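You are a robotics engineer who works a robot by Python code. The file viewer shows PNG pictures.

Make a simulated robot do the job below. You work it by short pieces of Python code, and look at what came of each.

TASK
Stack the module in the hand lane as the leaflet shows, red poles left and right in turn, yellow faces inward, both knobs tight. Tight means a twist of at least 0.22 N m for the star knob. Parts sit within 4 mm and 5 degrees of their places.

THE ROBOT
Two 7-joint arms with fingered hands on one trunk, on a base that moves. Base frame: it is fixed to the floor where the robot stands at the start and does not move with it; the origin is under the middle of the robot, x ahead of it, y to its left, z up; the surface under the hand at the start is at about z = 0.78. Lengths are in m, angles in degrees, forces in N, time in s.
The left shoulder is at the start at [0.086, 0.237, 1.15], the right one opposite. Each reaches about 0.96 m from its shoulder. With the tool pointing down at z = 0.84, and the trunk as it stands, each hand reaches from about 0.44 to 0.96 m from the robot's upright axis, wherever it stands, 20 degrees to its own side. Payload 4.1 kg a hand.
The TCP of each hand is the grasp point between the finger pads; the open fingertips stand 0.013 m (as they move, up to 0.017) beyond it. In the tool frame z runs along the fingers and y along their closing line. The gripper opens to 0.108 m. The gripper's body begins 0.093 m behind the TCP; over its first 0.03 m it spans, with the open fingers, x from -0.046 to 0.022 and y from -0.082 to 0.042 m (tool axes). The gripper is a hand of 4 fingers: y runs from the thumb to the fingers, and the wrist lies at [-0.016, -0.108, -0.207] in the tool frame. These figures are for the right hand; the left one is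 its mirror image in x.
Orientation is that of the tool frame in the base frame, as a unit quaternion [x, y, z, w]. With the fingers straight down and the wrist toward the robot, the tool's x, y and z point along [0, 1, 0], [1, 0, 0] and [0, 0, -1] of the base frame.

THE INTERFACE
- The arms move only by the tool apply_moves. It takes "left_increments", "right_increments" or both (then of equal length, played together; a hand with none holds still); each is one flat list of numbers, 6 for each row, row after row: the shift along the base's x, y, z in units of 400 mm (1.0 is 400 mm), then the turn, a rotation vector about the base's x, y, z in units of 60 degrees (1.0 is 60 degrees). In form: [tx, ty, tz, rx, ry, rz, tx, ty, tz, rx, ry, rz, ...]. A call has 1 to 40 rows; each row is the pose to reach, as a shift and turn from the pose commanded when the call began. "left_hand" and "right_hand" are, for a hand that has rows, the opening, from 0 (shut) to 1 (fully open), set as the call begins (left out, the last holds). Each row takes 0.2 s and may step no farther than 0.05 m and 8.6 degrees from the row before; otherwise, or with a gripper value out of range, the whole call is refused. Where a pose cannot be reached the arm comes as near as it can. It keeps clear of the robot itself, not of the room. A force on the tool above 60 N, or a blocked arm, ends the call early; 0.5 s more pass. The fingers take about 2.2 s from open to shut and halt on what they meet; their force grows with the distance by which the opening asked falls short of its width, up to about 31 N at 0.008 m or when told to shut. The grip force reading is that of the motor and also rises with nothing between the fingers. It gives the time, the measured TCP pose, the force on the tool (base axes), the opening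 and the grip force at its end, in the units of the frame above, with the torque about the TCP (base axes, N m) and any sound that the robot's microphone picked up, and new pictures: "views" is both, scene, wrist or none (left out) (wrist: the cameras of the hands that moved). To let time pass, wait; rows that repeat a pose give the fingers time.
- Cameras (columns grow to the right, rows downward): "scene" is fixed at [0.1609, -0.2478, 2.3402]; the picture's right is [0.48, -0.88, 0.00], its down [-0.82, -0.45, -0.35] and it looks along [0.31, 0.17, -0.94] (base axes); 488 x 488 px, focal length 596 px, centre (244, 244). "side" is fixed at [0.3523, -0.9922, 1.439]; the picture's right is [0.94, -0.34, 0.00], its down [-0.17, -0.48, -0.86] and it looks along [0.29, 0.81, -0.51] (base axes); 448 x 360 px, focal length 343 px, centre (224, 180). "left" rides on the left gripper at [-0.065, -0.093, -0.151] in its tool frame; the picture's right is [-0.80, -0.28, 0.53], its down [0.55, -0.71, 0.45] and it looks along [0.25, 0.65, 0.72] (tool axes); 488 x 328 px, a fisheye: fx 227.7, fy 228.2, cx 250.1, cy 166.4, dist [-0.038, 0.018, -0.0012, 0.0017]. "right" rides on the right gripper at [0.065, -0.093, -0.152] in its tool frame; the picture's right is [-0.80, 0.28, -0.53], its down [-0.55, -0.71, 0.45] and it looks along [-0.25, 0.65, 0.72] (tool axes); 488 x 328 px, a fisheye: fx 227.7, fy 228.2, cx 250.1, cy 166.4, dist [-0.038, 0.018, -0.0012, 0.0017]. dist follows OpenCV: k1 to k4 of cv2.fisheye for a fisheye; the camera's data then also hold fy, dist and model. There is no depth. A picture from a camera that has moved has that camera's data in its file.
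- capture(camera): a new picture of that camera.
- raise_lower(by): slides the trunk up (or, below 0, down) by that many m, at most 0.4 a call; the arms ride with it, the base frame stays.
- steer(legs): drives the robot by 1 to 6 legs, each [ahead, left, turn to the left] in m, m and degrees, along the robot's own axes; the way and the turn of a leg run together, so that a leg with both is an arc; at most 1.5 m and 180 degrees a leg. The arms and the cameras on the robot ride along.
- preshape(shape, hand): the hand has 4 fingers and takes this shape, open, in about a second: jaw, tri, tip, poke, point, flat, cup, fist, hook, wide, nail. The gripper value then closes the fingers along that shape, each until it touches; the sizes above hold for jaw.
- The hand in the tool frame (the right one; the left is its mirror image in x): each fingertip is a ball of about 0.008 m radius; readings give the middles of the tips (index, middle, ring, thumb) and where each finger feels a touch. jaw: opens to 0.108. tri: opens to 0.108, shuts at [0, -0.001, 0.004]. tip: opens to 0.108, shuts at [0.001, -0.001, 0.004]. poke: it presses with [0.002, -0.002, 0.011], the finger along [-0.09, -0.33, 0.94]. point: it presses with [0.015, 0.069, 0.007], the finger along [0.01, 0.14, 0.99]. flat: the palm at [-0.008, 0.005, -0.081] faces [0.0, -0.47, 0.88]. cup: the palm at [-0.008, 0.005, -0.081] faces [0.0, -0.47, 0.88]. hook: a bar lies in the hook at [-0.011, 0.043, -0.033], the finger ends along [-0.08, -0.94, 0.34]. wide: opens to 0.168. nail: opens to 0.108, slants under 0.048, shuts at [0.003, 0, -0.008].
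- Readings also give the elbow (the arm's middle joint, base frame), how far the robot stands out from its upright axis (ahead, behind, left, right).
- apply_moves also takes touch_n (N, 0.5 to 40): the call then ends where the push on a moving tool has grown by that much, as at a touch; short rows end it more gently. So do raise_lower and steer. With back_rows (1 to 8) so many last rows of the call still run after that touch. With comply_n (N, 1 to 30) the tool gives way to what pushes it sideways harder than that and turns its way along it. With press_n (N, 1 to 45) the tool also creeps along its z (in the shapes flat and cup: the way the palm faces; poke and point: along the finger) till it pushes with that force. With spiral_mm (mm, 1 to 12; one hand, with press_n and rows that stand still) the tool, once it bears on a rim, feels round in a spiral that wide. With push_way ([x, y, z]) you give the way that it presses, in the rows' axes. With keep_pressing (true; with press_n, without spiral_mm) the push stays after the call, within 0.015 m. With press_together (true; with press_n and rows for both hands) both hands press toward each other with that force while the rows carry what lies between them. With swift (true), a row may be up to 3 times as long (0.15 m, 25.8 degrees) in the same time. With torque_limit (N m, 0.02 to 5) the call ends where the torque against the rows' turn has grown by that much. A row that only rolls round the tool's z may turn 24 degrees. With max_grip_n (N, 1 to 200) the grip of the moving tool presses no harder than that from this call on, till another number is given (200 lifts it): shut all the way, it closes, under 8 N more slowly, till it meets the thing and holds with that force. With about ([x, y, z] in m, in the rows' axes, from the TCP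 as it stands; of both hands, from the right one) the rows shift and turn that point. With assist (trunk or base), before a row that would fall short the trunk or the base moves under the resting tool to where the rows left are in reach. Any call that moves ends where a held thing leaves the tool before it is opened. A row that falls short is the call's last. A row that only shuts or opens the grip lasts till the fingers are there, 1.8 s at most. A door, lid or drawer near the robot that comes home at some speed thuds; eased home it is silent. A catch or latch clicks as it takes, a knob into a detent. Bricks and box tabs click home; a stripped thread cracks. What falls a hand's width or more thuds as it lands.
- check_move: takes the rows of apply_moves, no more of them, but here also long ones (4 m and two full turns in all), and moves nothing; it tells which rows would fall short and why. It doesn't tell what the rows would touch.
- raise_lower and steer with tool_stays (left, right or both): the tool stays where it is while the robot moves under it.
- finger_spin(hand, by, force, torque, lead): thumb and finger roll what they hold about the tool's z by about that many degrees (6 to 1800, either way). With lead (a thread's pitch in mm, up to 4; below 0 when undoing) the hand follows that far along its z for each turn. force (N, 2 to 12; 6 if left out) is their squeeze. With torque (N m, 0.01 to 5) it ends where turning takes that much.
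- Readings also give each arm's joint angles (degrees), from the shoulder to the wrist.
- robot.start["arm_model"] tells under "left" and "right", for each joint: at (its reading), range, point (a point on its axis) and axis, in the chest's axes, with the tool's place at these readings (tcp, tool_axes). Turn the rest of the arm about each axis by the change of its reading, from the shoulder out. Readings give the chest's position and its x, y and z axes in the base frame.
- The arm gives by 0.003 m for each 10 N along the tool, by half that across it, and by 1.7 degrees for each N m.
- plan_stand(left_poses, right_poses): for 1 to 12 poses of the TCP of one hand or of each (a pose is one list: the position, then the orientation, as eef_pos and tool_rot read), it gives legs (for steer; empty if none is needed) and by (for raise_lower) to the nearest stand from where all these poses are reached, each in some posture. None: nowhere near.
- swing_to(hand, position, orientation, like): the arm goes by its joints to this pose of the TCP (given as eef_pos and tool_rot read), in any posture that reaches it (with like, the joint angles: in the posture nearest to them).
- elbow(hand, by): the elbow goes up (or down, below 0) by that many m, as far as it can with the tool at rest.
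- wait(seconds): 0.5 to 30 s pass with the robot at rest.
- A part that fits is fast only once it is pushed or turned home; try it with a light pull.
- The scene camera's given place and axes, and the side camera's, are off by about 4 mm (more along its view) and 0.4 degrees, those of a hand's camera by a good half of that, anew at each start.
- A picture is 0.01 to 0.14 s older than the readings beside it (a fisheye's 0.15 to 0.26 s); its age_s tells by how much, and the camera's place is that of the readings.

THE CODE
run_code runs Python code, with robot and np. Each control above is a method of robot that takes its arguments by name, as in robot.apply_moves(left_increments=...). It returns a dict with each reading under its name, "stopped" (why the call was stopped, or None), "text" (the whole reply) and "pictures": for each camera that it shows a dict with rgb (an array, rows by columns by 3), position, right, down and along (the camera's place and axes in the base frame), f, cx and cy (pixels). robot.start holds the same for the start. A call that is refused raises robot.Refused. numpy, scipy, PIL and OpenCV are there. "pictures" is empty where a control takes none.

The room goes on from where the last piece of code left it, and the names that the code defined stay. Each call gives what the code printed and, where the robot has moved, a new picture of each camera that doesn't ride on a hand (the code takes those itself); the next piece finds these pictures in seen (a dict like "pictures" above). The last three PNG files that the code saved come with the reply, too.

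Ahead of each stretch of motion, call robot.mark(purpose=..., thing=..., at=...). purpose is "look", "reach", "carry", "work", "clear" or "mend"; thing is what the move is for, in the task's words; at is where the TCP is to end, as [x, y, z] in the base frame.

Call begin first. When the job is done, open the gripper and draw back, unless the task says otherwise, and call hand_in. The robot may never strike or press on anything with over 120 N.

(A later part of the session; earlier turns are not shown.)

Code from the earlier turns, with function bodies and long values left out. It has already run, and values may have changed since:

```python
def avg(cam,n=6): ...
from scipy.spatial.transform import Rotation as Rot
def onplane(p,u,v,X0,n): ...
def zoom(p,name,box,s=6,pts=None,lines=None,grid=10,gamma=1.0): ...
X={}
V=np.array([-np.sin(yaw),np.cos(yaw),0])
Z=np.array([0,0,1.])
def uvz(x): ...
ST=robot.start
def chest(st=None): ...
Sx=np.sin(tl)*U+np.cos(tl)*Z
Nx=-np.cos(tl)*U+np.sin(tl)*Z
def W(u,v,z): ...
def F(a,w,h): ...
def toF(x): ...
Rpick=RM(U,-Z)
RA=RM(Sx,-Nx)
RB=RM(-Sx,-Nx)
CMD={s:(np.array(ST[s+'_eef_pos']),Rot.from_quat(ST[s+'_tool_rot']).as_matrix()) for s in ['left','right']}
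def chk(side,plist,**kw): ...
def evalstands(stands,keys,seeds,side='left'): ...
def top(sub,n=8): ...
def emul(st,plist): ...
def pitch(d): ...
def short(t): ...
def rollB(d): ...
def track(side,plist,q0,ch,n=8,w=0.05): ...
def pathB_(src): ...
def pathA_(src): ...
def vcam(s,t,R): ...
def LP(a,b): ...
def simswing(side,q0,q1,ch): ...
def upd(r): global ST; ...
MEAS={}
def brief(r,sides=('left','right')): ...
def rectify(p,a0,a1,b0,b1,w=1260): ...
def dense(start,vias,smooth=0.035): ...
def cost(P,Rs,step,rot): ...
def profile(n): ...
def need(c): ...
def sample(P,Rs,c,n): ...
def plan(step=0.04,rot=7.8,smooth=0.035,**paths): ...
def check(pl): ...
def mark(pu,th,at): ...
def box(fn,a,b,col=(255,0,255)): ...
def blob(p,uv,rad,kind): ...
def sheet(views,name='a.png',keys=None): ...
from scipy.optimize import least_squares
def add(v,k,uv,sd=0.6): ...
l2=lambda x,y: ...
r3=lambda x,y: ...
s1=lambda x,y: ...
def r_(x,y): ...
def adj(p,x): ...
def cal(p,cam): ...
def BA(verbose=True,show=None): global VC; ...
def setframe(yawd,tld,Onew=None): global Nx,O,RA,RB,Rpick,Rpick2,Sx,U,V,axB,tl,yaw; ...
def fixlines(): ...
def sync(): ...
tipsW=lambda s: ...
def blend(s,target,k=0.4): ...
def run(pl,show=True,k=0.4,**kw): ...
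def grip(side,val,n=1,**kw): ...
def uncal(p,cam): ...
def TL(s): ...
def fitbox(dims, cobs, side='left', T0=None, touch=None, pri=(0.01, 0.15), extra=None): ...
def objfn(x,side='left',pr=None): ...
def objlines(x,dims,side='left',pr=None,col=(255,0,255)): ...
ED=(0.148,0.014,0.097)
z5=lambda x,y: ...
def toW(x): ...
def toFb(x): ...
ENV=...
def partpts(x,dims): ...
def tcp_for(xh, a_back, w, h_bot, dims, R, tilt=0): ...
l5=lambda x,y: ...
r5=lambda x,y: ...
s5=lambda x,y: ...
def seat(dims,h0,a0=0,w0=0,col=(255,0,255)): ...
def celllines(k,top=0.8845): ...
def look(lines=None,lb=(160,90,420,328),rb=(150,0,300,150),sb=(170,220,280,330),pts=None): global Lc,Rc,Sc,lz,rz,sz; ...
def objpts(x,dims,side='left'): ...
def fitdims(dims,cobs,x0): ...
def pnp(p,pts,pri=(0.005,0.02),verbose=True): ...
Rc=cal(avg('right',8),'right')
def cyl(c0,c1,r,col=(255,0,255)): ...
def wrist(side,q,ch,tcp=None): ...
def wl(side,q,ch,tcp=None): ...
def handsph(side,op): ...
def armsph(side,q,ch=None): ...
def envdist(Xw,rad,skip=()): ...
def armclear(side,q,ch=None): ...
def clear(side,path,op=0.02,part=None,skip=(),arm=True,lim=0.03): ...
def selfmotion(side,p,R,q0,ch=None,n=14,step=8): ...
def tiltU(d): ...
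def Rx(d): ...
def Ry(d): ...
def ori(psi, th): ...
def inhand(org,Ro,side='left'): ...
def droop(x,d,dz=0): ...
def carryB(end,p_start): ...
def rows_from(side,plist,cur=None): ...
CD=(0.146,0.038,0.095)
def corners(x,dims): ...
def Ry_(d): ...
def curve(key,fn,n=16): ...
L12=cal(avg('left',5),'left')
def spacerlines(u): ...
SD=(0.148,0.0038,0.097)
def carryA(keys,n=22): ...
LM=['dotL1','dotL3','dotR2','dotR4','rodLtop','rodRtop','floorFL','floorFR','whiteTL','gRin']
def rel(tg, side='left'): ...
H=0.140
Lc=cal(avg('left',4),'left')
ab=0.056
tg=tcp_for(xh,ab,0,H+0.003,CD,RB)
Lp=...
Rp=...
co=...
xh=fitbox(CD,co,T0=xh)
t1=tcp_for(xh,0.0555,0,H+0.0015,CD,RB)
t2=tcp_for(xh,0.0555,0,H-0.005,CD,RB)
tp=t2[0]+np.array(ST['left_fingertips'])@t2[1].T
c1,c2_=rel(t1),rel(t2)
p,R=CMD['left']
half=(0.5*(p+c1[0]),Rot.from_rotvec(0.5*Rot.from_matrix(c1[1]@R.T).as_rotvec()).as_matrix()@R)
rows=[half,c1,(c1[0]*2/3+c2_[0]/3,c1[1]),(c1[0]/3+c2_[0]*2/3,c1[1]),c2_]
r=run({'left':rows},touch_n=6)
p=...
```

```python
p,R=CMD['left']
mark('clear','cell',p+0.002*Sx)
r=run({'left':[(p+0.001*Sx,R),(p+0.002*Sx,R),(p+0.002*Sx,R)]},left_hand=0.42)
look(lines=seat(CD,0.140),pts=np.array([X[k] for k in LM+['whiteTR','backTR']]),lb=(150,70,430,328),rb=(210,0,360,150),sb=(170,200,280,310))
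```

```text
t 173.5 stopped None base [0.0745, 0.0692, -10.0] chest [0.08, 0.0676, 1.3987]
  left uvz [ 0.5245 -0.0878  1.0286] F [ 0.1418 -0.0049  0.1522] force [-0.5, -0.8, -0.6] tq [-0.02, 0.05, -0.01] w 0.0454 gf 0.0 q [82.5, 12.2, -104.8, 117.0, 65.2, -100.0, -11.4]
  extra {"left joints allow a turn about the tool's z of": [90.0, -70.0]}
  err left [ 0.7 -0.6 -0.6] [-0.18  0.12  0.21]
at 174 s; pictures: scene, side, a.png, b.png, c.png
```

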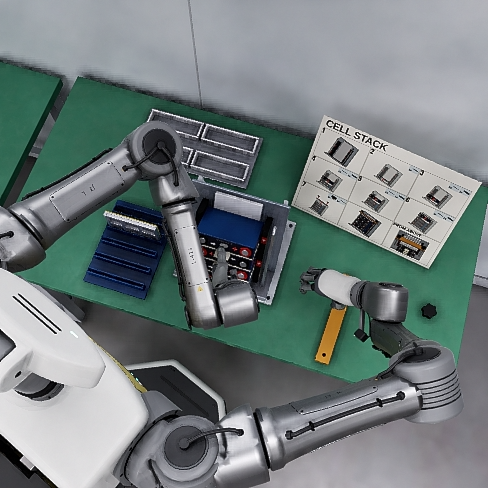

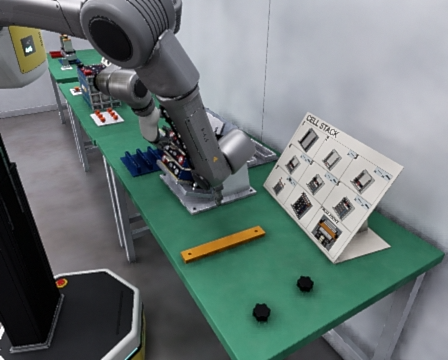

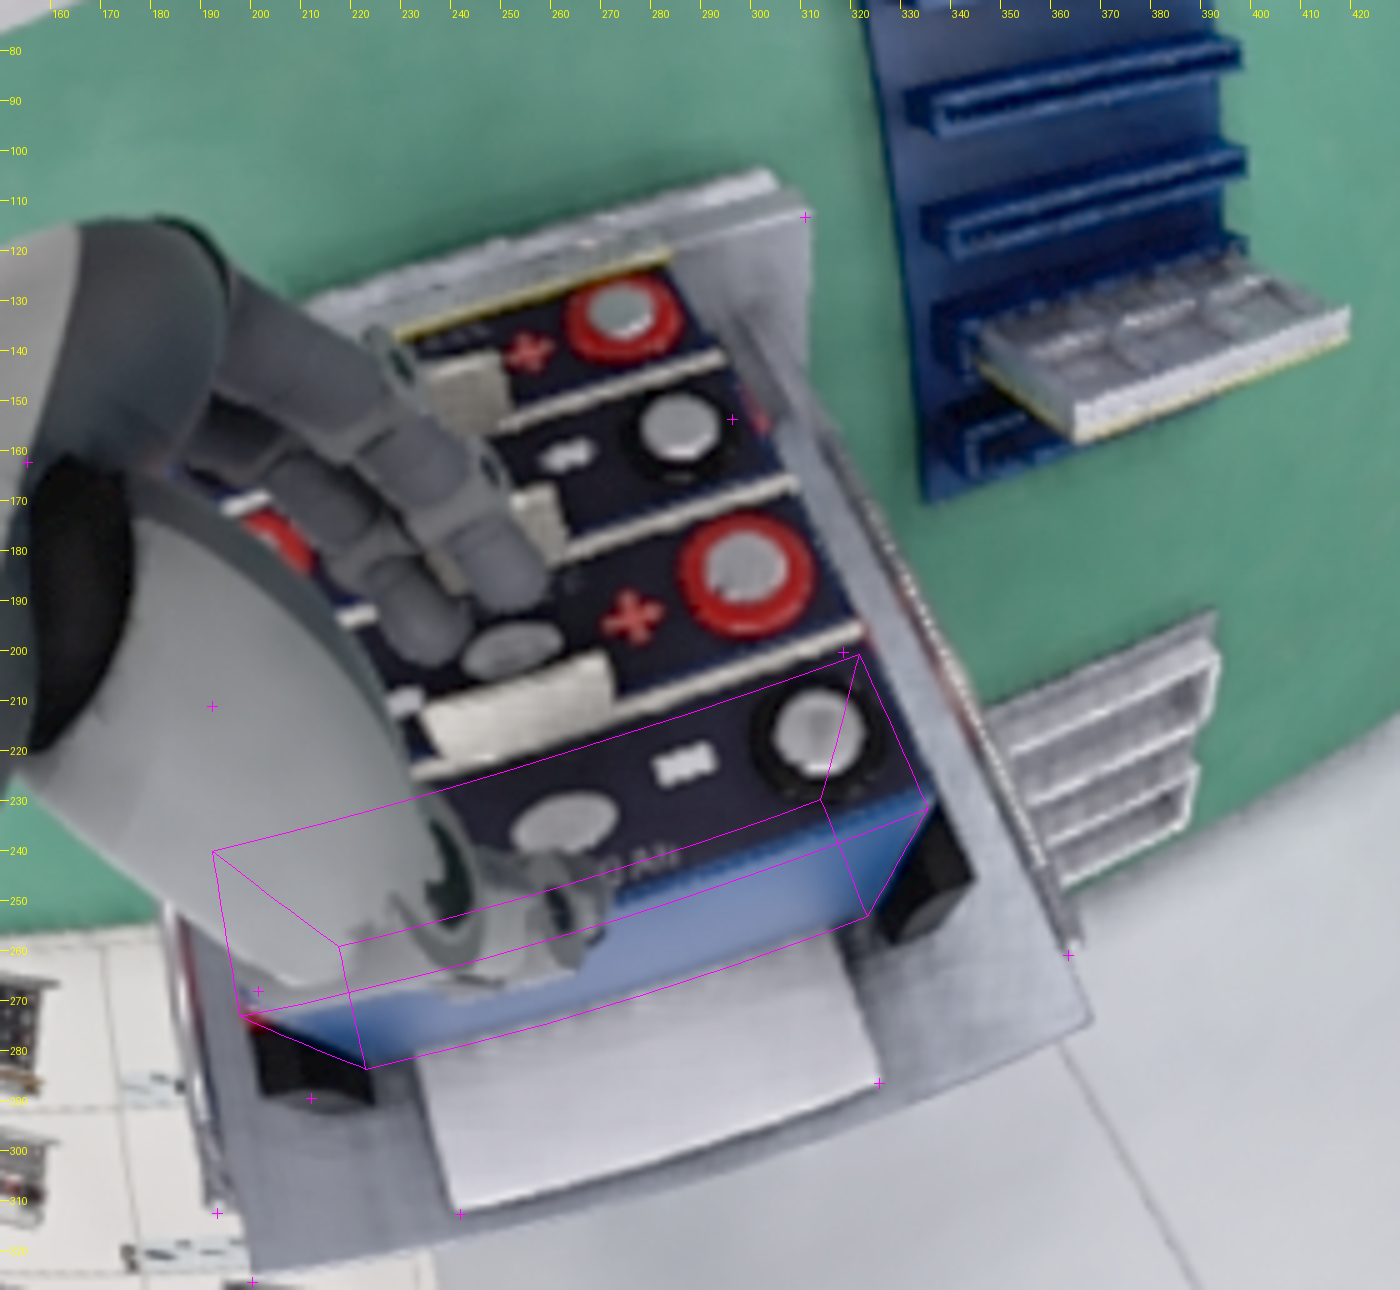

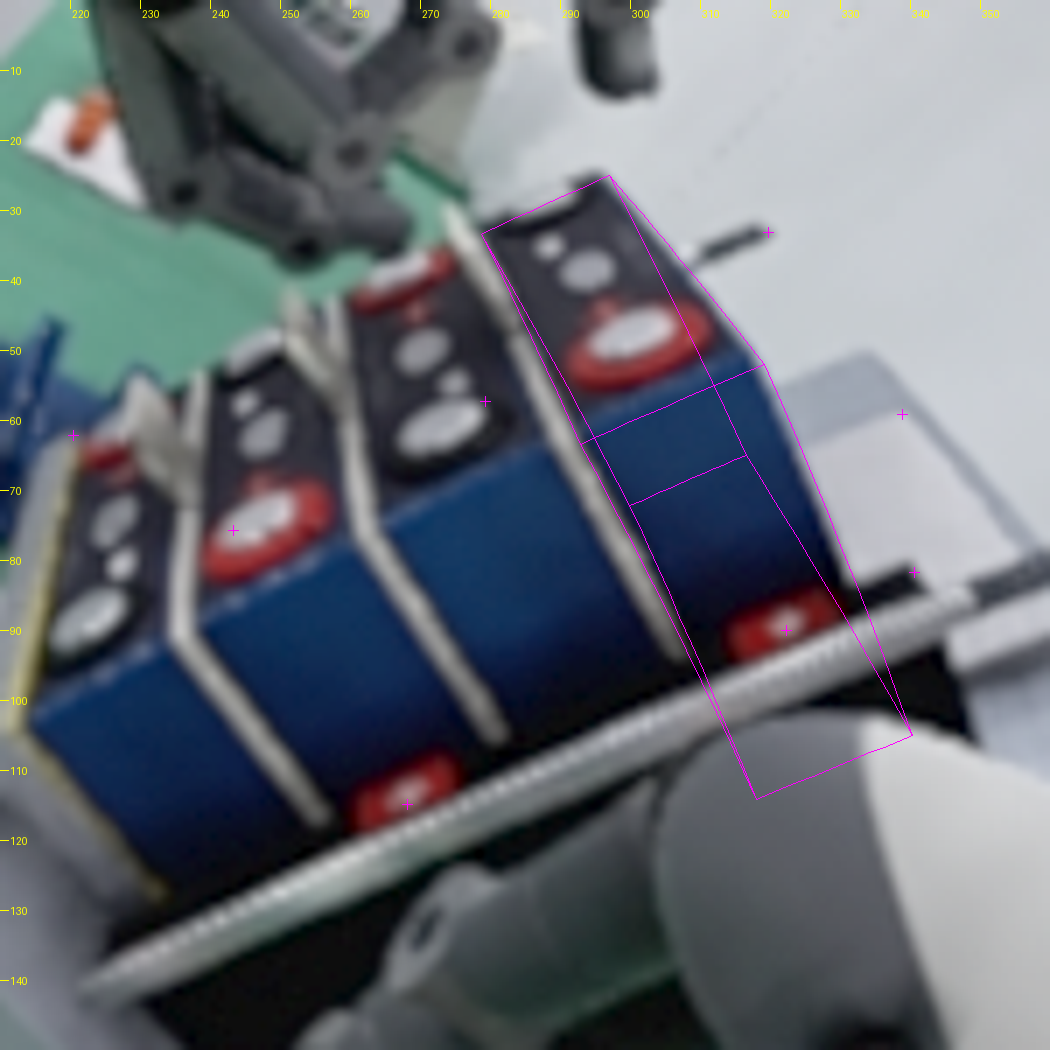

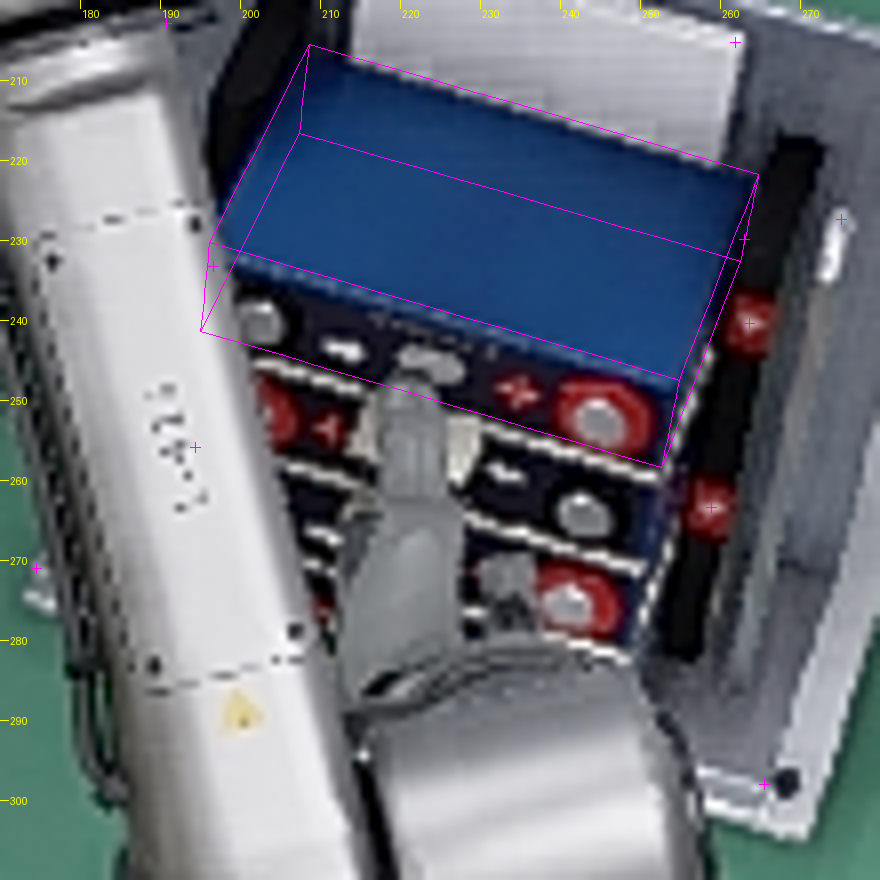

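```python
Lp=pnp(Lc,[(X['whiteTL'],lz(882,1077)),(X['whiteTR'],lz(456,1211)),(X['floorFL'],lz(811,211)),(X['rodLtop'],lz(1077,946)),(X['backTR'],lz(252,1276))])
print('cell4 front left top',toF(onplane(Lp,*lz(936,794),F(0.095,0,0),Nx)),' spacer3 FL',toF(onplane(Lp,*lz(866,633),F(0.097,0,0),Nx)),' spacer2 FL',toF(onplane(Lp,*lz(798,487),F(0.097,0,0),Nx)),' spacer1 FL',toF(onplane(Lp,*lz(725,361),F(0.097,0,0),Nx)))
print('back left top',toF(onplane(Lp,*lz(868,905),F(0.0,0,0),Nx)))
H=0.178
ENV['stack']=('F',(0,-0.074,0),(0.101,0.074,0.178))
for k in ['E1fl','E1fr','E1nl','E1nr']: print(k,uvz(X[k]))
Rf=ori(-180,0)
p0,Rr=MEAS['left']
def decomp(R):
    # R = Rz(psi) Rpick Rx(th) Ry(g)
    s=least_squares(lambda x:Rot.from_matrix(ori(x[0],x[1])@Ry(x[2])@R.T).as_rotvec(),[-180,60,-15]);return s.x
d0=decomp(Rr);print(d0)
c=[[*uvz(p0),*d0],[*uvz(p0+0.022*Nx+0.004*Sx),d0[0],d0[1]-3,d0[2]],[0.495,-0.01,1.065,-180,33,-12],[0.53,0.11,1.04,-180,10,-3],[0.59,0.185,0.975,-180,1,0],[0.6053,0.197,0.918,-180,0,0]]
fo=lambda k:(W(*k[:3]),ori(k[3],k[4])@Ry(k[5]))
pth=curve(c,fo,20)
print(clear('left',pth,op=0.045,lim=0.04))
for t in track('left',pth[1::2],ST['left_joint angles'],chest(),n=3): print('  ',t)
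print(chk('left',pth))
```

```text
cam shift (a,w,h) mm [-3.1 -1.6  3. ] rot deg [0.28 0.31 0.12] res [ 0.3  0.2  0.8 -0.5 -0.1 -0.2 -0.5  0.3 -0.5  0.3]
cell4 front left top [0.095  0.0736 0.1778]  spacer3 FL [0.097  0.0735 0.1392]  spacer2 FL [0.097  0.074  0.0988]  spacer1 FL [0.097  0.072  0.0565]
back left top [-0.      0.0727  0.1763]
E1fl [0.6127 0.271  0.8842]
E1fr [0.6124 0.1224 0.8842]
E1nl [0.5984 0.2707 0.884 ]
E1nr [0.5982 0.1229 0.8834]
[-171.667    69.0725  -15.1309]
{'hand-E1': (29.9, 1.0), 'hand-stack': (23.6, 0.0), 'hand-tab2': (18.4, 0.0), 'hand-tab3': (7.7, 0.0), 'q_end': [64.0, 62.0, -98.0, 103.0, 114.0, -67.0, -119.0], 'minmargin': 7}
   (array([  86.,   11., -107.,  117.,   68.,  -96.,  -10.]), 16, np.float64(0.0), array([0.59, 0.05, 1.36]))
   (array([  89.,   11., -107.,  119.,   71.,  -93.,   -9.]), 20, np.float64(0.0), array([0.59, 0.05, 1.38]))
   (array([  90.,   22., -103.,  128.,   74.,  -84.,  -19.]), 16, np.float64(0.0), array([0.62, 0.1 , 1.41]))
   (array([ 87.,  37., -99., 135.,  84., -73., -39.]), 9, np.float64(0.0), array([0.64, 0.2 , 1.43]))
   (array([ 83.,  52., -98., 137.,  93., -66., -60.]), 7, np.float64(0.0), array([0.63, 0.3 , 1.43]))
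   (array([ 78.,  63., -97., 133., 103., -63., -83.]), 8, np.float64(0.0), array([0.61, 0.38, 1.43]))
   (array([  73.,   67.,  -97.,  123.,  111.,  -66., -101.]), 14, np.float64(0.0), array([0.6 , 0.41, 1.42]))
   (array([  69.,   67.,  -97.,  113.,  114.,  -68., -113.]), 24, np.float64(0.0), array([0.59, 0.42, 1.4 ]))
   (array([  66.,   64.,  -97.,  108.,  114.,  -68., -117.]), 33, np.float64(0.0), array([0.6 , 0.41, 1.38]))
   (array([  64.,   62.,  -97.,  103.,  114.,  -68., -119.]), 38, np.float64(0.0), array([0.6 , 0.41, 1.36]))
every row is in reach
left fingertips at the last pose, as now bent (base frame): [[0.526, 0.311, 0.914], [0.529, 0.294, 0.914], [0.57, 0.283, 0.978], [0.588, 0.311, 0.915]]
at 174 s; pictures: scene, side
```

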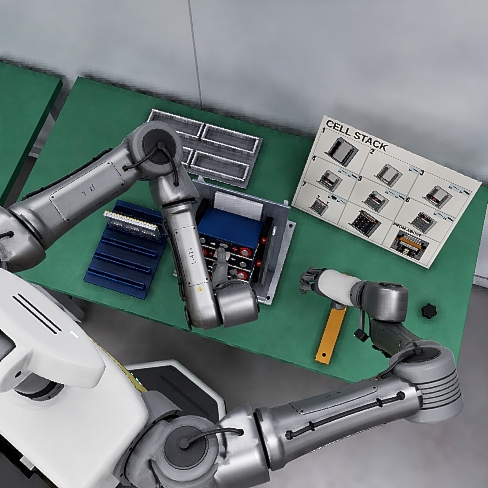

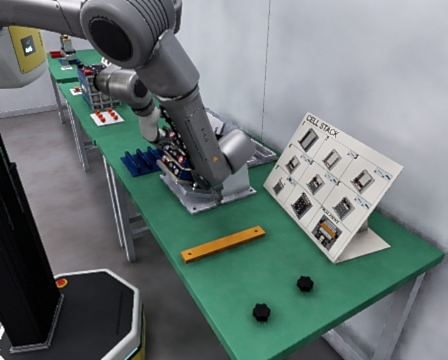

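```python
tgE=(W(0.6053,0.197,0.8805),Rf)
xe=np.array([0,0,-0.0035,0,0,0.]);xed=droop(xe,6)
endE=tcp_for(xed,0.062,0,H+0.022,ED,RA);e=uvz(endE[0]);the=np.degrees(Rot.from_matrix(endE[1]@Rpick.T).as_rotvec())@(-V);print(e,the,toF(endE[0]))
c2=[[0.6053,0.197,0.8805,-180,0,0],[0.6053,0.197,0.925,-180,0,0],[0.62,0.205,0.975,-150,0,0],[0.64,0.215,1.0,-90,-6,0],[0.62,0.205,1.02,-35,-25,0],[0.56,0.17,1.05,-6,-50,0],[0.50,0.08,1.095,0,-67,0],[0.497,-0.03,1.105,0,-the,0],[0.505,-0.078,1.097,0,-the,0],[*e,0,-the,0]]
pth2=curve(c2,fo,36)
sv=CMD['left'];CMD['left']=tgE
e1=ENV.pop('E1')
print(clear('left',pth2,op=0.014,part=(xed,ED),lim=0.04,arm=False,skip=('table','rack')))
CMD['left']=sv;ENV['E1']=e1
for t in track('left',pth2[1::2],[60,58,-97,95,114,-68,-119],chest(),n=3): print('  ',t,armclear('left',t[0]))
print(chk('left',pth[1::2]+[tgE]+pth2[1::2]))
```

```text
[ 0.5351 -0.0829  1.0844] 71.3 [ 0.1555 -0.      0.2074]
{'part-gL': (20.3, 1.0), 'part-gR': (20.3, 1.0), 'part-rodL': (28.6, 1.0), 'part-rodR': (28.6, 1.0), 'part-stack': (12.7, 0.88)}
   (array([  62.,   61.,  -96.,  101.,  112.,  -67., -120.]), 43, np.float64(0.0), array([0.6 , 0.4 , 1.34])) ('back', 110, 2)
   (array([  63.,   63.,  -96.,  104.,  113.,  -69., -118.]), 40, np.float64(0.0), array([0.59, 0.41, 1.36])) ('back', 122, 1)
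   (array([  64.,   67.,  -93.,  106.,  117.,  -67., -113.]), 38, np.float64(0.0), array([0.59, 0.43, 1.38])) ('back', 154, 1)
   (array([  63.,   73.,  -91.,  108.,  123.,  -59., -102.]), 36, np.float64(0.0), array([0.57, 0.46, 1.4 ])) ('back', 198, 1)
   (array([ 60.,  81., -90., 111., 128., -45., -87.]), 33, np.float64(0.0), array([0.54, 0.5 , 1.41])) ('back', 247, 2)
   (array([ 59.,  88., -94., 119., 127., -19., -65.]), 25, np.float64(0.0), array([0.5 , 0.53, 1.44])) ('E1', 268, 0)
   (array([  78.,   89., -124.,  130.,  139.,   19.,  -60.]), 14, np.float64(0.0), array([0.51, 0.52, 1.48])) ('E1', 260, 0)
   (array([  66.,   86., -118.,  140.,  145.,   57.,  -59.]), 4, np.float64(0.0), array([0.51, 0.52, 1.44])) ('E1', 252, 0)
   (array([  51.,   74., -111.,  144.,  139.,   96.,  -63.]), 0, np.float64(0.043), array([0.54, 0.49, 1.35])) ('E1', 246, 0)
   (array([ 31.,  62., -98., 144., 120., 115., -81.]), 0, np.float64(0.056), array([0.5 , 0.48, 1.23])) ('rack', 218, 0)
   (array([  12.,   50.,  -85.,  144.,   95.,  110., -100.]), 0, np.float64(0.052), array([0.4 , 0.48, 1.14])) ('rack', 229, 0)
   (array([   3.,   37.,  -79.,  142.,   82.,  101., -109.]), 0, np.float64(0.016), array([0.34, 0.43, 1.08])) ('table', 210, 11)
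   (array([   2.,   26.,  -76.,  136.,   79.,   94., -113.]), 4, np.float64(0.0), array([0.31, 0.38, 1.04])) ('table', 183, 11)
   (array([   2.,   18.,  -74.,  130.,   77.,   90., -114.]), 10, np.float64(0.0), array([0.29, 0.33, 1.03])) ('rack', 170, 11)
   (array([   2.,   13.,  -72.,  125.,   77.,   88., -114.]), 16, np.float64(0.0), array([0.28, 0.3 , 1.02])) ('rack', 169, 11)
   (array([   2.,   10.,  -70.,  122.,   77.,   86., -113.]), 20, np.float64(0.0), array([0.27, 0.28, 1.02])) ('rack', 170, 11)
   (array([   1.,   10.,  -68.,  121.,   78.,   84., -111.]), 22, np.float64(0.0), array([0.27, 0.28, 1.02])) ('rack', 173, 11)
   (array([   2.,   10.,  -65.,  119.,   79.,   83., -110.]), 24, np.float64(0.0), array([0.28, 0.27, 1.02])) ('tab', 168, 0)
left hand would fall short: row 22, 23, 24, 25, 26, 27, 28, 29 (row 22: the arm would meet the robot's body; short by 0.022 m and 4.0 degrees; another posture of the arm reaches the last pose; with assist the robot looks for a place from which the rows are in reach)
left fingertips at the last pose, as now bent (base frame): [[0.556, 0.014, 1.111], [0.552, 0.032, 1.111], [0.478, 0.036, 1.095], [0.534, 0.022, 1.054]]
at 174 s; pictures: scene, side
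```

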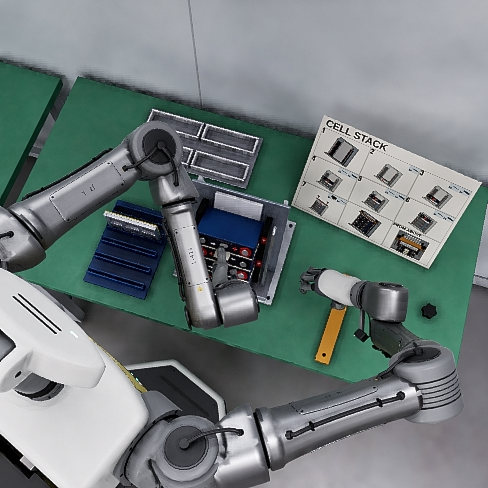

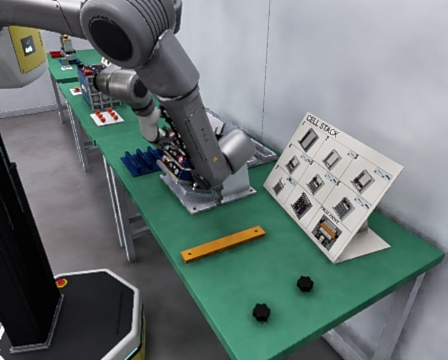

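```python
def evalpath(c2,n=36,q0=[60,58,-97,95,114,-68,-119],show=False):
    pth2=curve(c2,fo,n);tr=track('left',pth2,q0,chest(),n=2)
    if show:
        for t in tr[1::2]: print('  ',t)
    return pth2,min(t[1] for t in tr),max(t[2] for t in tr),max(t[0][5] for t in tr),tr[-1][0]
for um,vm,thm in [(0.66,0.17,8),(0.70,0.17,5),(0.70,0.17,12),(0.74,0.18,5),(0.74,0.18,12),(0.66,0.17,16)]:
    c2=[[0.6053,0.197,0.8805,-180,0,0],[0.6053,0.197,0.925,-180,0,0],[0.5*(0.605+um)+0.01,0.19,0.96,-150,thm*0.5,0],[um,vm,0.975,-90,thm,0],[um,vm+0.01,0.975,-35,-5,0],[um-0.05,0.185,0.99,-6,-32,0],[0.545,0.15,1.05,0,-60,0],[0.50,0.06,1.10,0,-70,0],[0.497,-0.03,1.108,0,-the,0],[0.507,-0.078,1.098,0,-the,0],[*e,0,-the,0]]
    p2,mm,ee,j6,qe=evalpath(c2,40)
    sv=CMD['left'];CMD['left']=tgE;e1=ENV.pop('E1')
    cl=clear('left',p2,op=0.014,part=(xed,ED),lim=0.03,arm=False,skip=('table','rack'))
    CMD['left']=sv;ENV['E1']=e1
    print(um,vm,thm,mm,ee,j6,qe,cl)
    print('     ',short(chk('left',pth[1::2]+[tgE]+p2[1::2])))
```

```text
0.66 0.17 8 16 0.0 -24.0 [  -0.    6.  -57.   96. -106.  -79.   93.] {'part-gL': (21.1, 1.0), 'part-gR': (21.2, 1.0), 'part-rodL': (25.0, 0.85), 'part-rodR': (29.0, 1.0), 'part-stack': (17.5, 0.89)}
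      every row is in reach
0.7 0.17 5 21 0.0 -16.0 [  -0.    6.  -57.   96. -106.  -79.   93.] {'part-gL': (20.3, 1.0), 'part-gR': (20.3, 1.0), 'part-rodL': (25.9, 0.85), 'part-rodR': (28.6, 1.0), 'part-stack': (17.4, 0.89)}
      every row is in reach
0.7 0.17 12 21 0.0 -26.0 [  -0.    6.  -58.   96. -105.  -79.   93.] {'part-gL': (20.3, 1.0), 'part-gR': (20.3, 1.0), 'part-rodL': (25.9, 0.85), 'part-rodR': (28.6, 1.0), 'part-stack': (17.4, 0.89)}
      every row is in reach
0.74 0.18 5 25 0.0 -11.0 [  -1.    6.  -57.   96. -106.  -79.   93.] {'part-gL': (21.1, 1.0), 'part-gR': (21.2, 1.0), 'part-rodL': (26.4, 0.86), 'part-rodR': (29.0, 1.0), 'part-stack': (17.4, 0.89)}
      every row is in reach
0.74 0.18 12 25 0.0 -21.0 [  -0.    6.  -58.   96. -105.  -79.   93.] {'part-gL': (21.1, 1.0), 'part-gR': (21.2, 1.0), 'part-rodL': (26.4, 0.86), 'part-rodR': (29.0, 1.0), 'part-stack': (17.4, 0.89)}
      every row is in reach
0.66 0.17 16 17 0.0 -32.0 [  -0.    6.  -58.   96. -105.  -79.   93.] {'part-gL': (20.3, 1.0), 'part-gR': (20.3, 1.0), 'part-rodL': (25.0, 0.85), 'part-rodR': (28.6, 1.0), 'part-stack': (17.5, 0.89)}
      every row is in reach
at 174 s; pictures: scene, side
```

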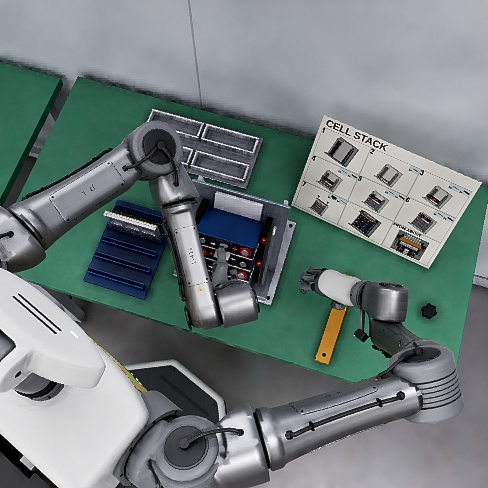

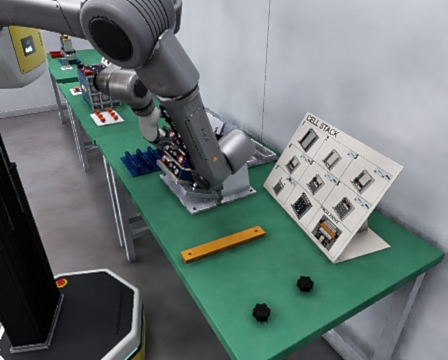

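```python
mark('reach','end plate',pth[-1][0])
pl=plan(left=pth,smooth=0.006);ck=check(pl);print(len(pl['left']),ck);assert 'every row' in ck
print([toF(p).round(3).tolist() for p,R in pl['left'][:4]])
r=run(pl,left_hand=0.36)
EL=box(W,(0.5983,0.1227,0.787),(0.6125,0.2709,0.884))
look(lines=EL,lb=(150,90,410,328),sb=(80,180,190,290),rb=(210,0,360,150))
zoom(Rc,'b.png',(210,0,360,150),7,gamma=0.6,lines=seat(CD,0.140))
print([uvz(t).round(4) for t in tipsW('left')])
```

```text
15 every row is in reach
[[0.156, -0.005, 0.154], [0.169, 0.002, 0.159], [0.174, 0.016, 0.164], [0.179, 0.033, 0.168]]
t 177.6 stopped None base [0.0745, 0.0692, -10.0] chest [0.0811, 0.0701, 1.3953]
  left uvz [0.6055 0.198  0.9179] F [0.022  0.2809 0.0855] force [0.6, 0.0, -0.3] tq [-0.02, -0.02, -0.01] w 0.0379 gf 0.3 q [56.4, 63.2, -86.4, 105.0, 109.1, -73.6, -116.0]
  extra {"left joints allow a turn about the tool's z of": [140.0, -80.0]}
  err left [-0.   1.  -0.1] [-0.12  0.4  -0.03]
[array([0.5787, 0.2077, 0.9127]), array([0.5786, 0.1893, 0.9151]), array([0.613 , 0.1717, 0.9784]), array([0.6329, 0.1963, 0.9142])]
at 178 s; pictures: scene, side, a.png, c.png, b.png
```

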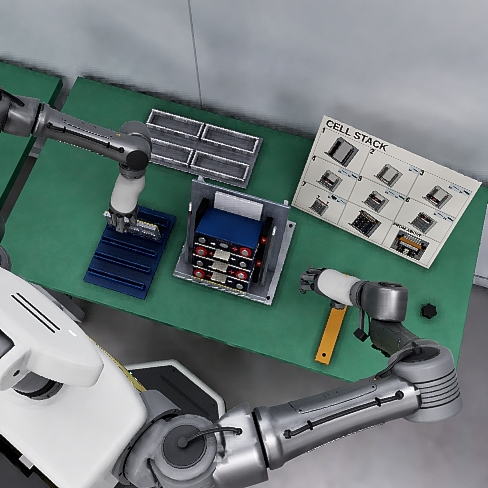

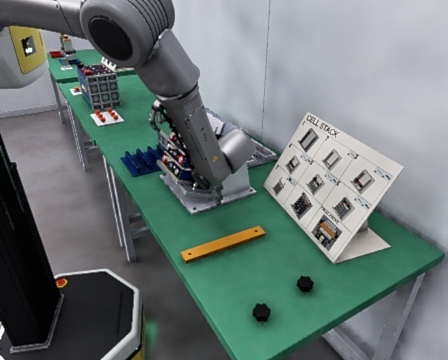

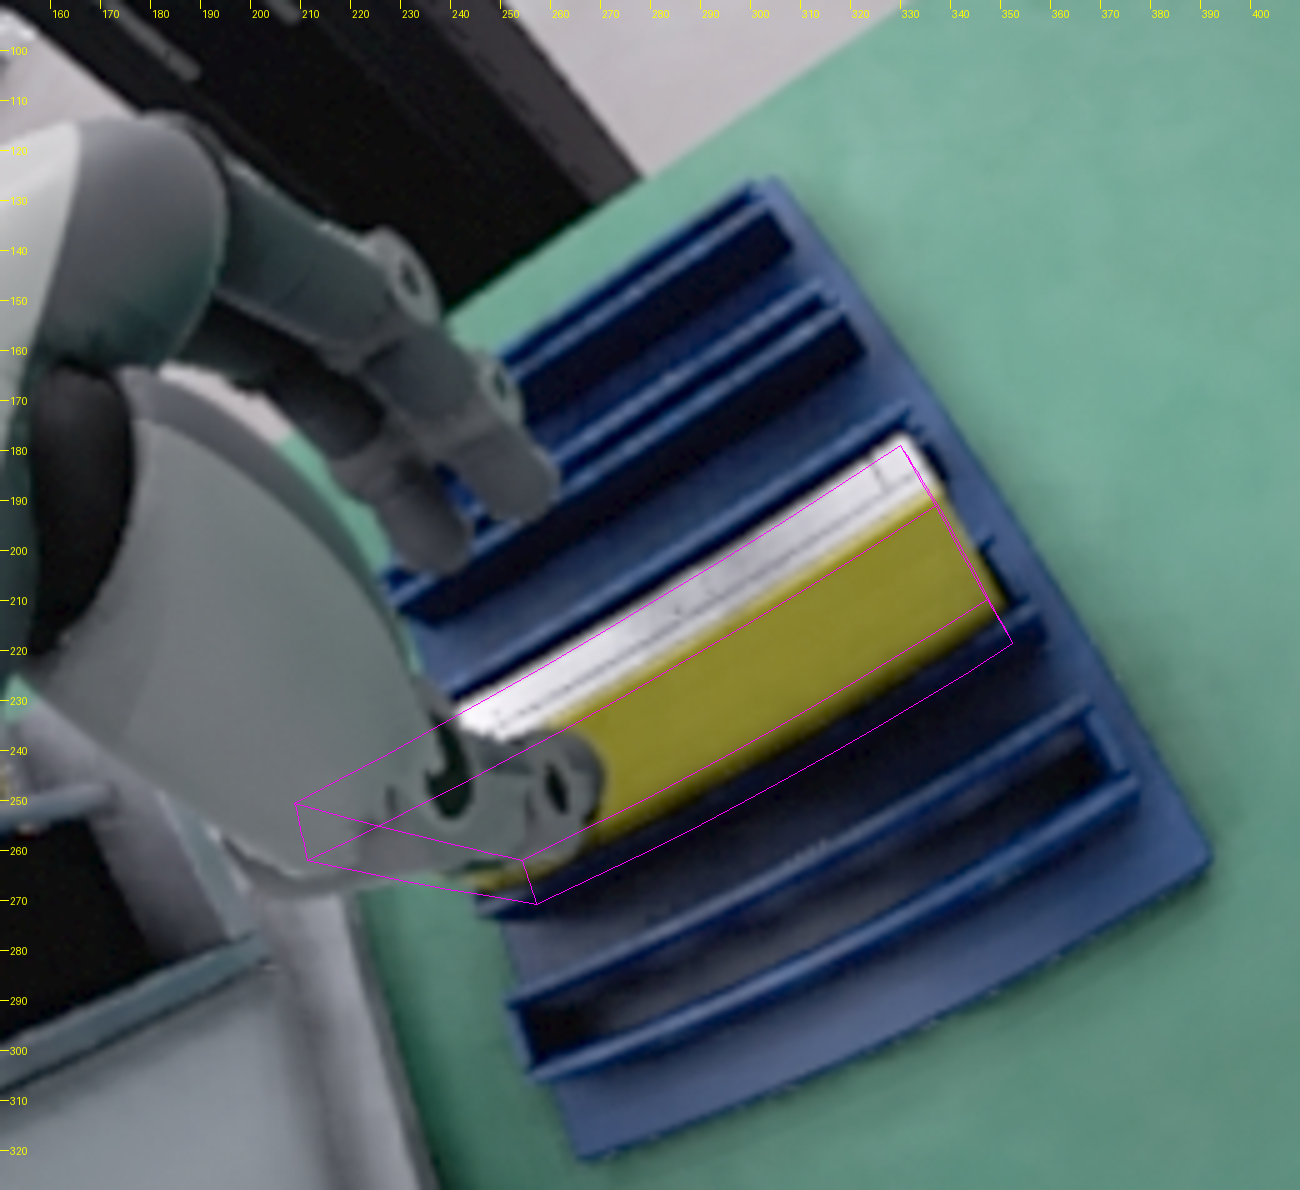

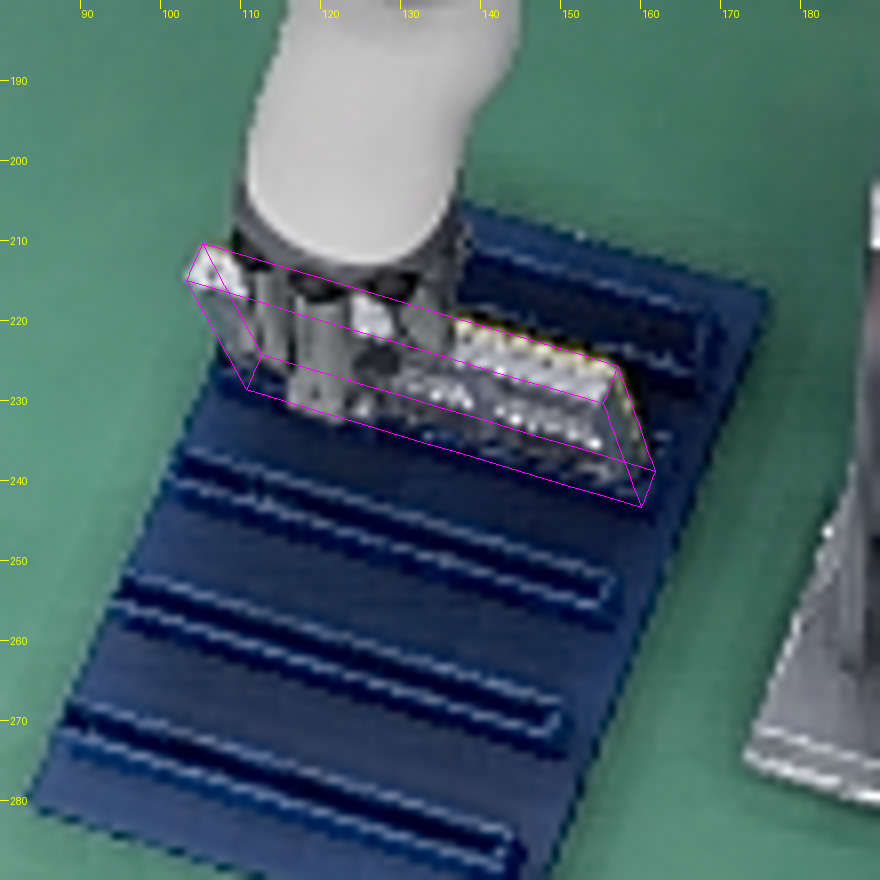

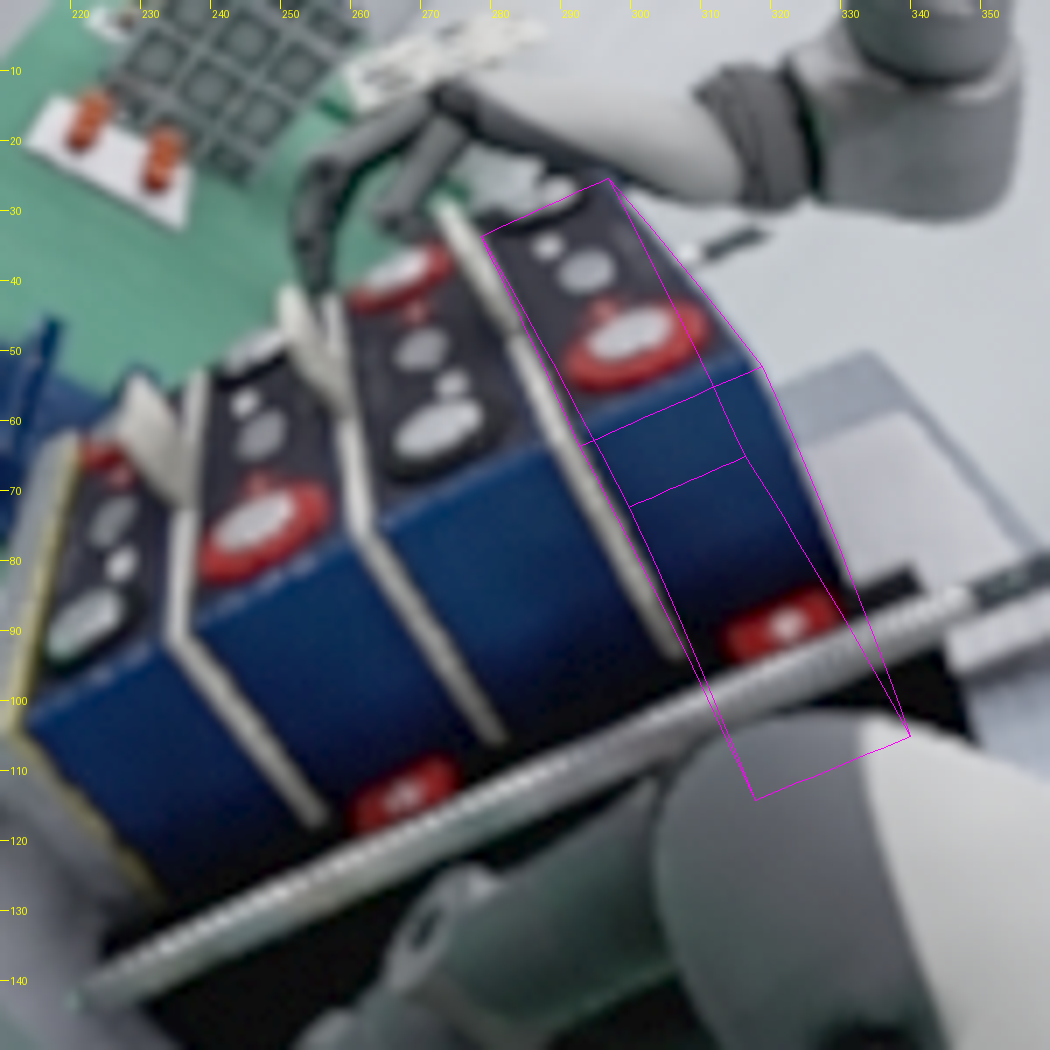

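```python
tgE=(W(0.6028,0.1972,0.8812),Rf)
mark('reach','end plate',tgE[0])
r=run(plan(left=[tgE],step=0.02))
print([uvz(t).round(4) for t in tipsW('left')])
Lc=cal(avg('left',4),'left');zoom(Lc,'a.png',(150,90,410,328),5,gamma=0.7,lines=EL)
zoom(L12,'b.png',(150,60,410,328),4,gamma=0.7)
```

```text
t 179.1 stopped None base [0.0745, 0.0692, -10.0] chest [0.0811, 0.0701, 1.3953]
  left uvz [0.6026 0.1977 0.881 ] F [0.0092 0.2806 0.0507] force [-1.0, 0.1, 0.4] tq [0.0, 0.02, 0.03] w 0.0379 gf 0.1 q [53.4, 59.9, -87.0, 100.9, 106.7, -72.0, -117.5]
  extra {"left joints allow a turn about the tool's z of": [140.0, -80.0]}
  err left [-0.3  0.5 -0.2] [-0.12  0.4  -0.03]
[array([0.5758, 0.2074, 0.8758]), array([0.5757, 0.189 , 0.8782]), array([0.6101, 0.1715, 0.9415]), array([0.63  , 0.196 , 0.8773])]
at 179 s; pictures: scene, side, a.png, b.png
```

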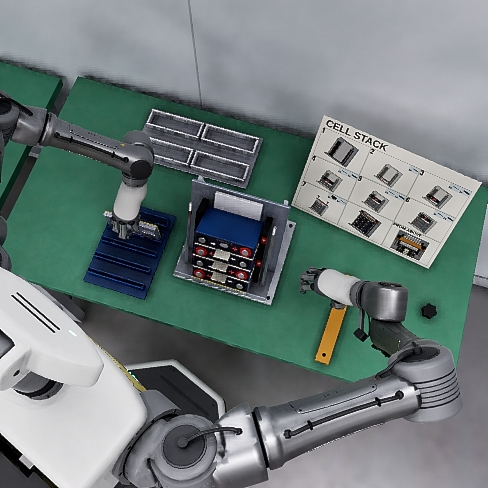

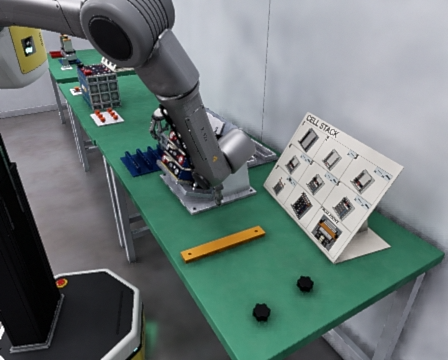

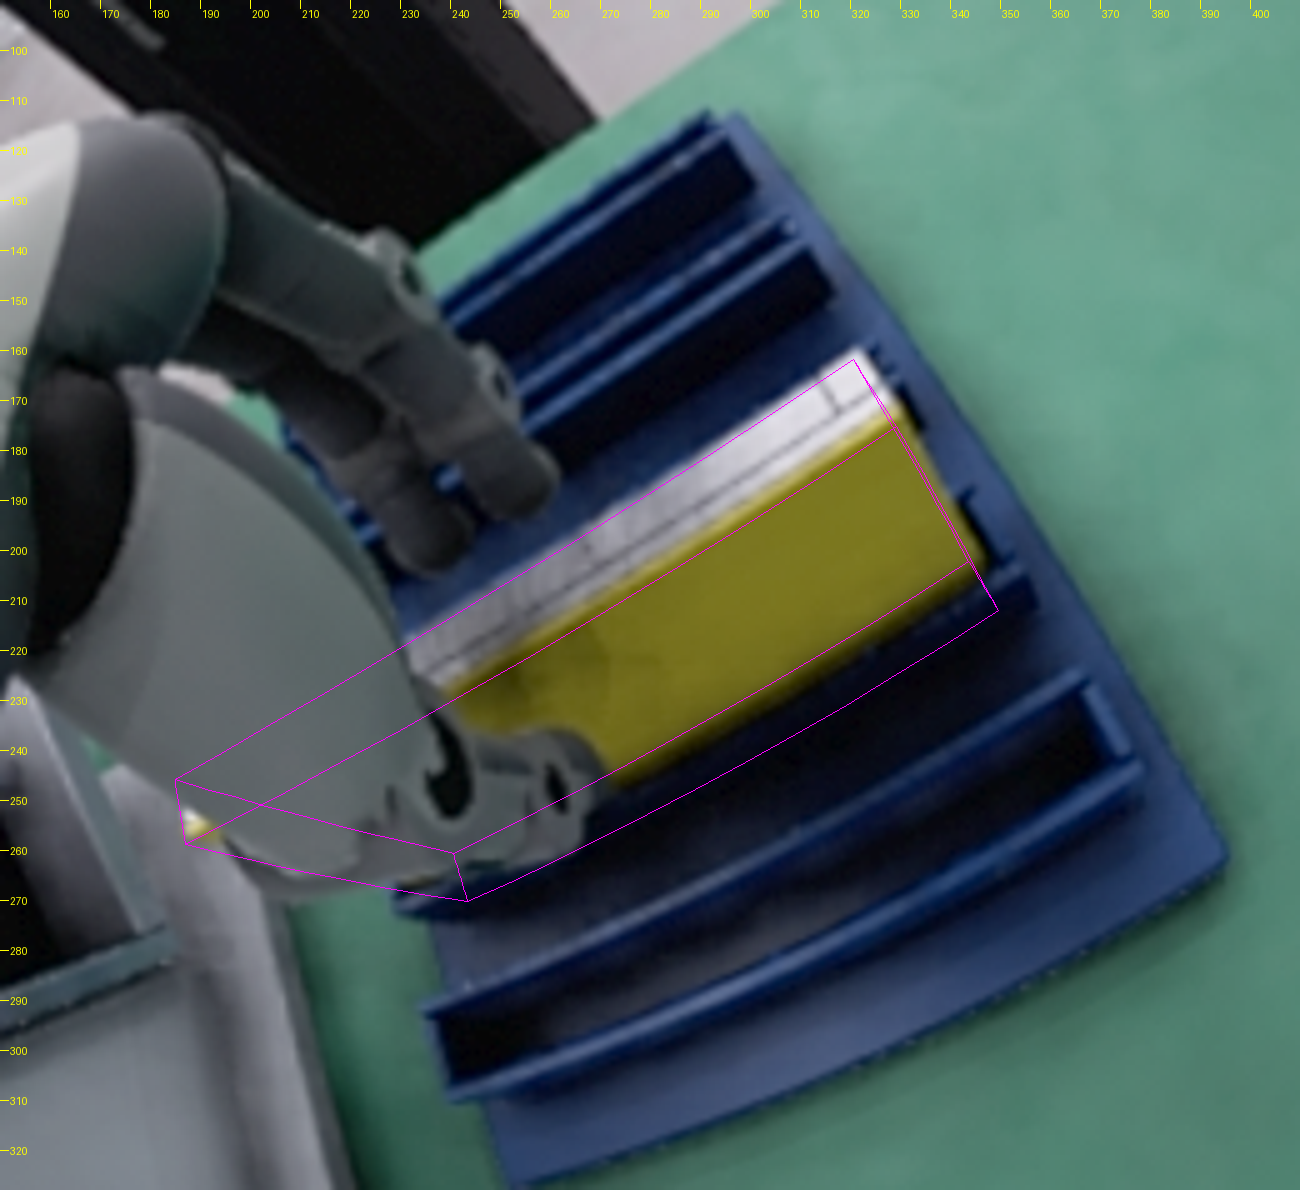

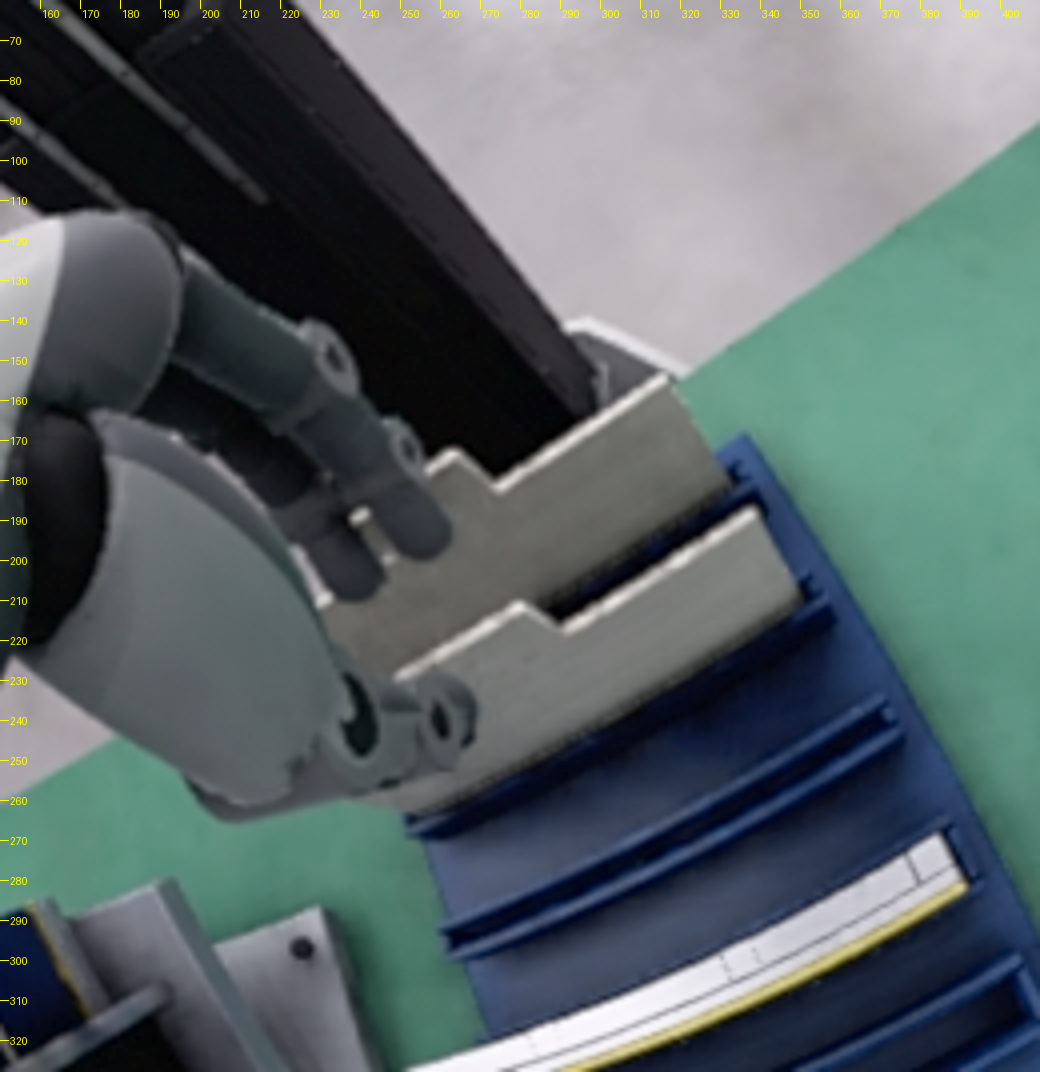

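```python
p,R=CMD['left']
mark('carry','end plate',endE[0])
r=run({'left':[(p+0.001*Z,R)]*6},left_hand=0.0)
print(r.get('left_touch'),r['left_fingertips'])
Lc=cal(avg('left',4),'left')
xe=inhand(W(0.6043,0.1975,0.8842),Rf);print(xe)
zoom(Lc,'a.png',(150,90,410,328),5,gamma=0.7,lines=objlines(xe,ED))
```

```text
t 180.8 stopped None base [0.0745, 0.0692, -10.0] chest [0.081, 0.0701, 1.3953]
  left uvz [0.6023 0.1984 0.881 ] F [0.0095 0.2813 0.0506] force [0.2, -1.7, -0.3] tq [0.0, 0.02, 0.01] w 0.0081 gf 30.7 q [53.5, 60.0, -86.9, 101.1, 106.8, -72.1, -117.4]
  extra {'left_mean force': [-0.42, 0.05, 0.45], 'left_touch': [[-0.01, 0.0041, 0.004], [0.0109, 0.0037, 0.0043], None, [-0.0002, -0.0095, 0.0022]], 'right_mean force': [0.15, 0.17, -0.18], "left joints allow a turn about the tool's z of": [140.0, -80.0]}
  err left [-0.6  0.9 -1.1] [-0.07  0.24  0.15]
[[-0.01, 0.0041, 0.004], [0.0109, 0.0037, 0.0043], None, [-0.0002, -0.0095, 0.0022]] [[-0.0095, 0.0089, 0.0046], [0.0099, 0.0085, 0.0037], [0.0263, -0.0071, -0.0605], [0.0001, -0.0156, 0.0032]]
[ 0.0009 -0.002  -0.0032  0.0072 -0.0007  0.0023]
at 181 s; pictures: scene, side, a.png
```

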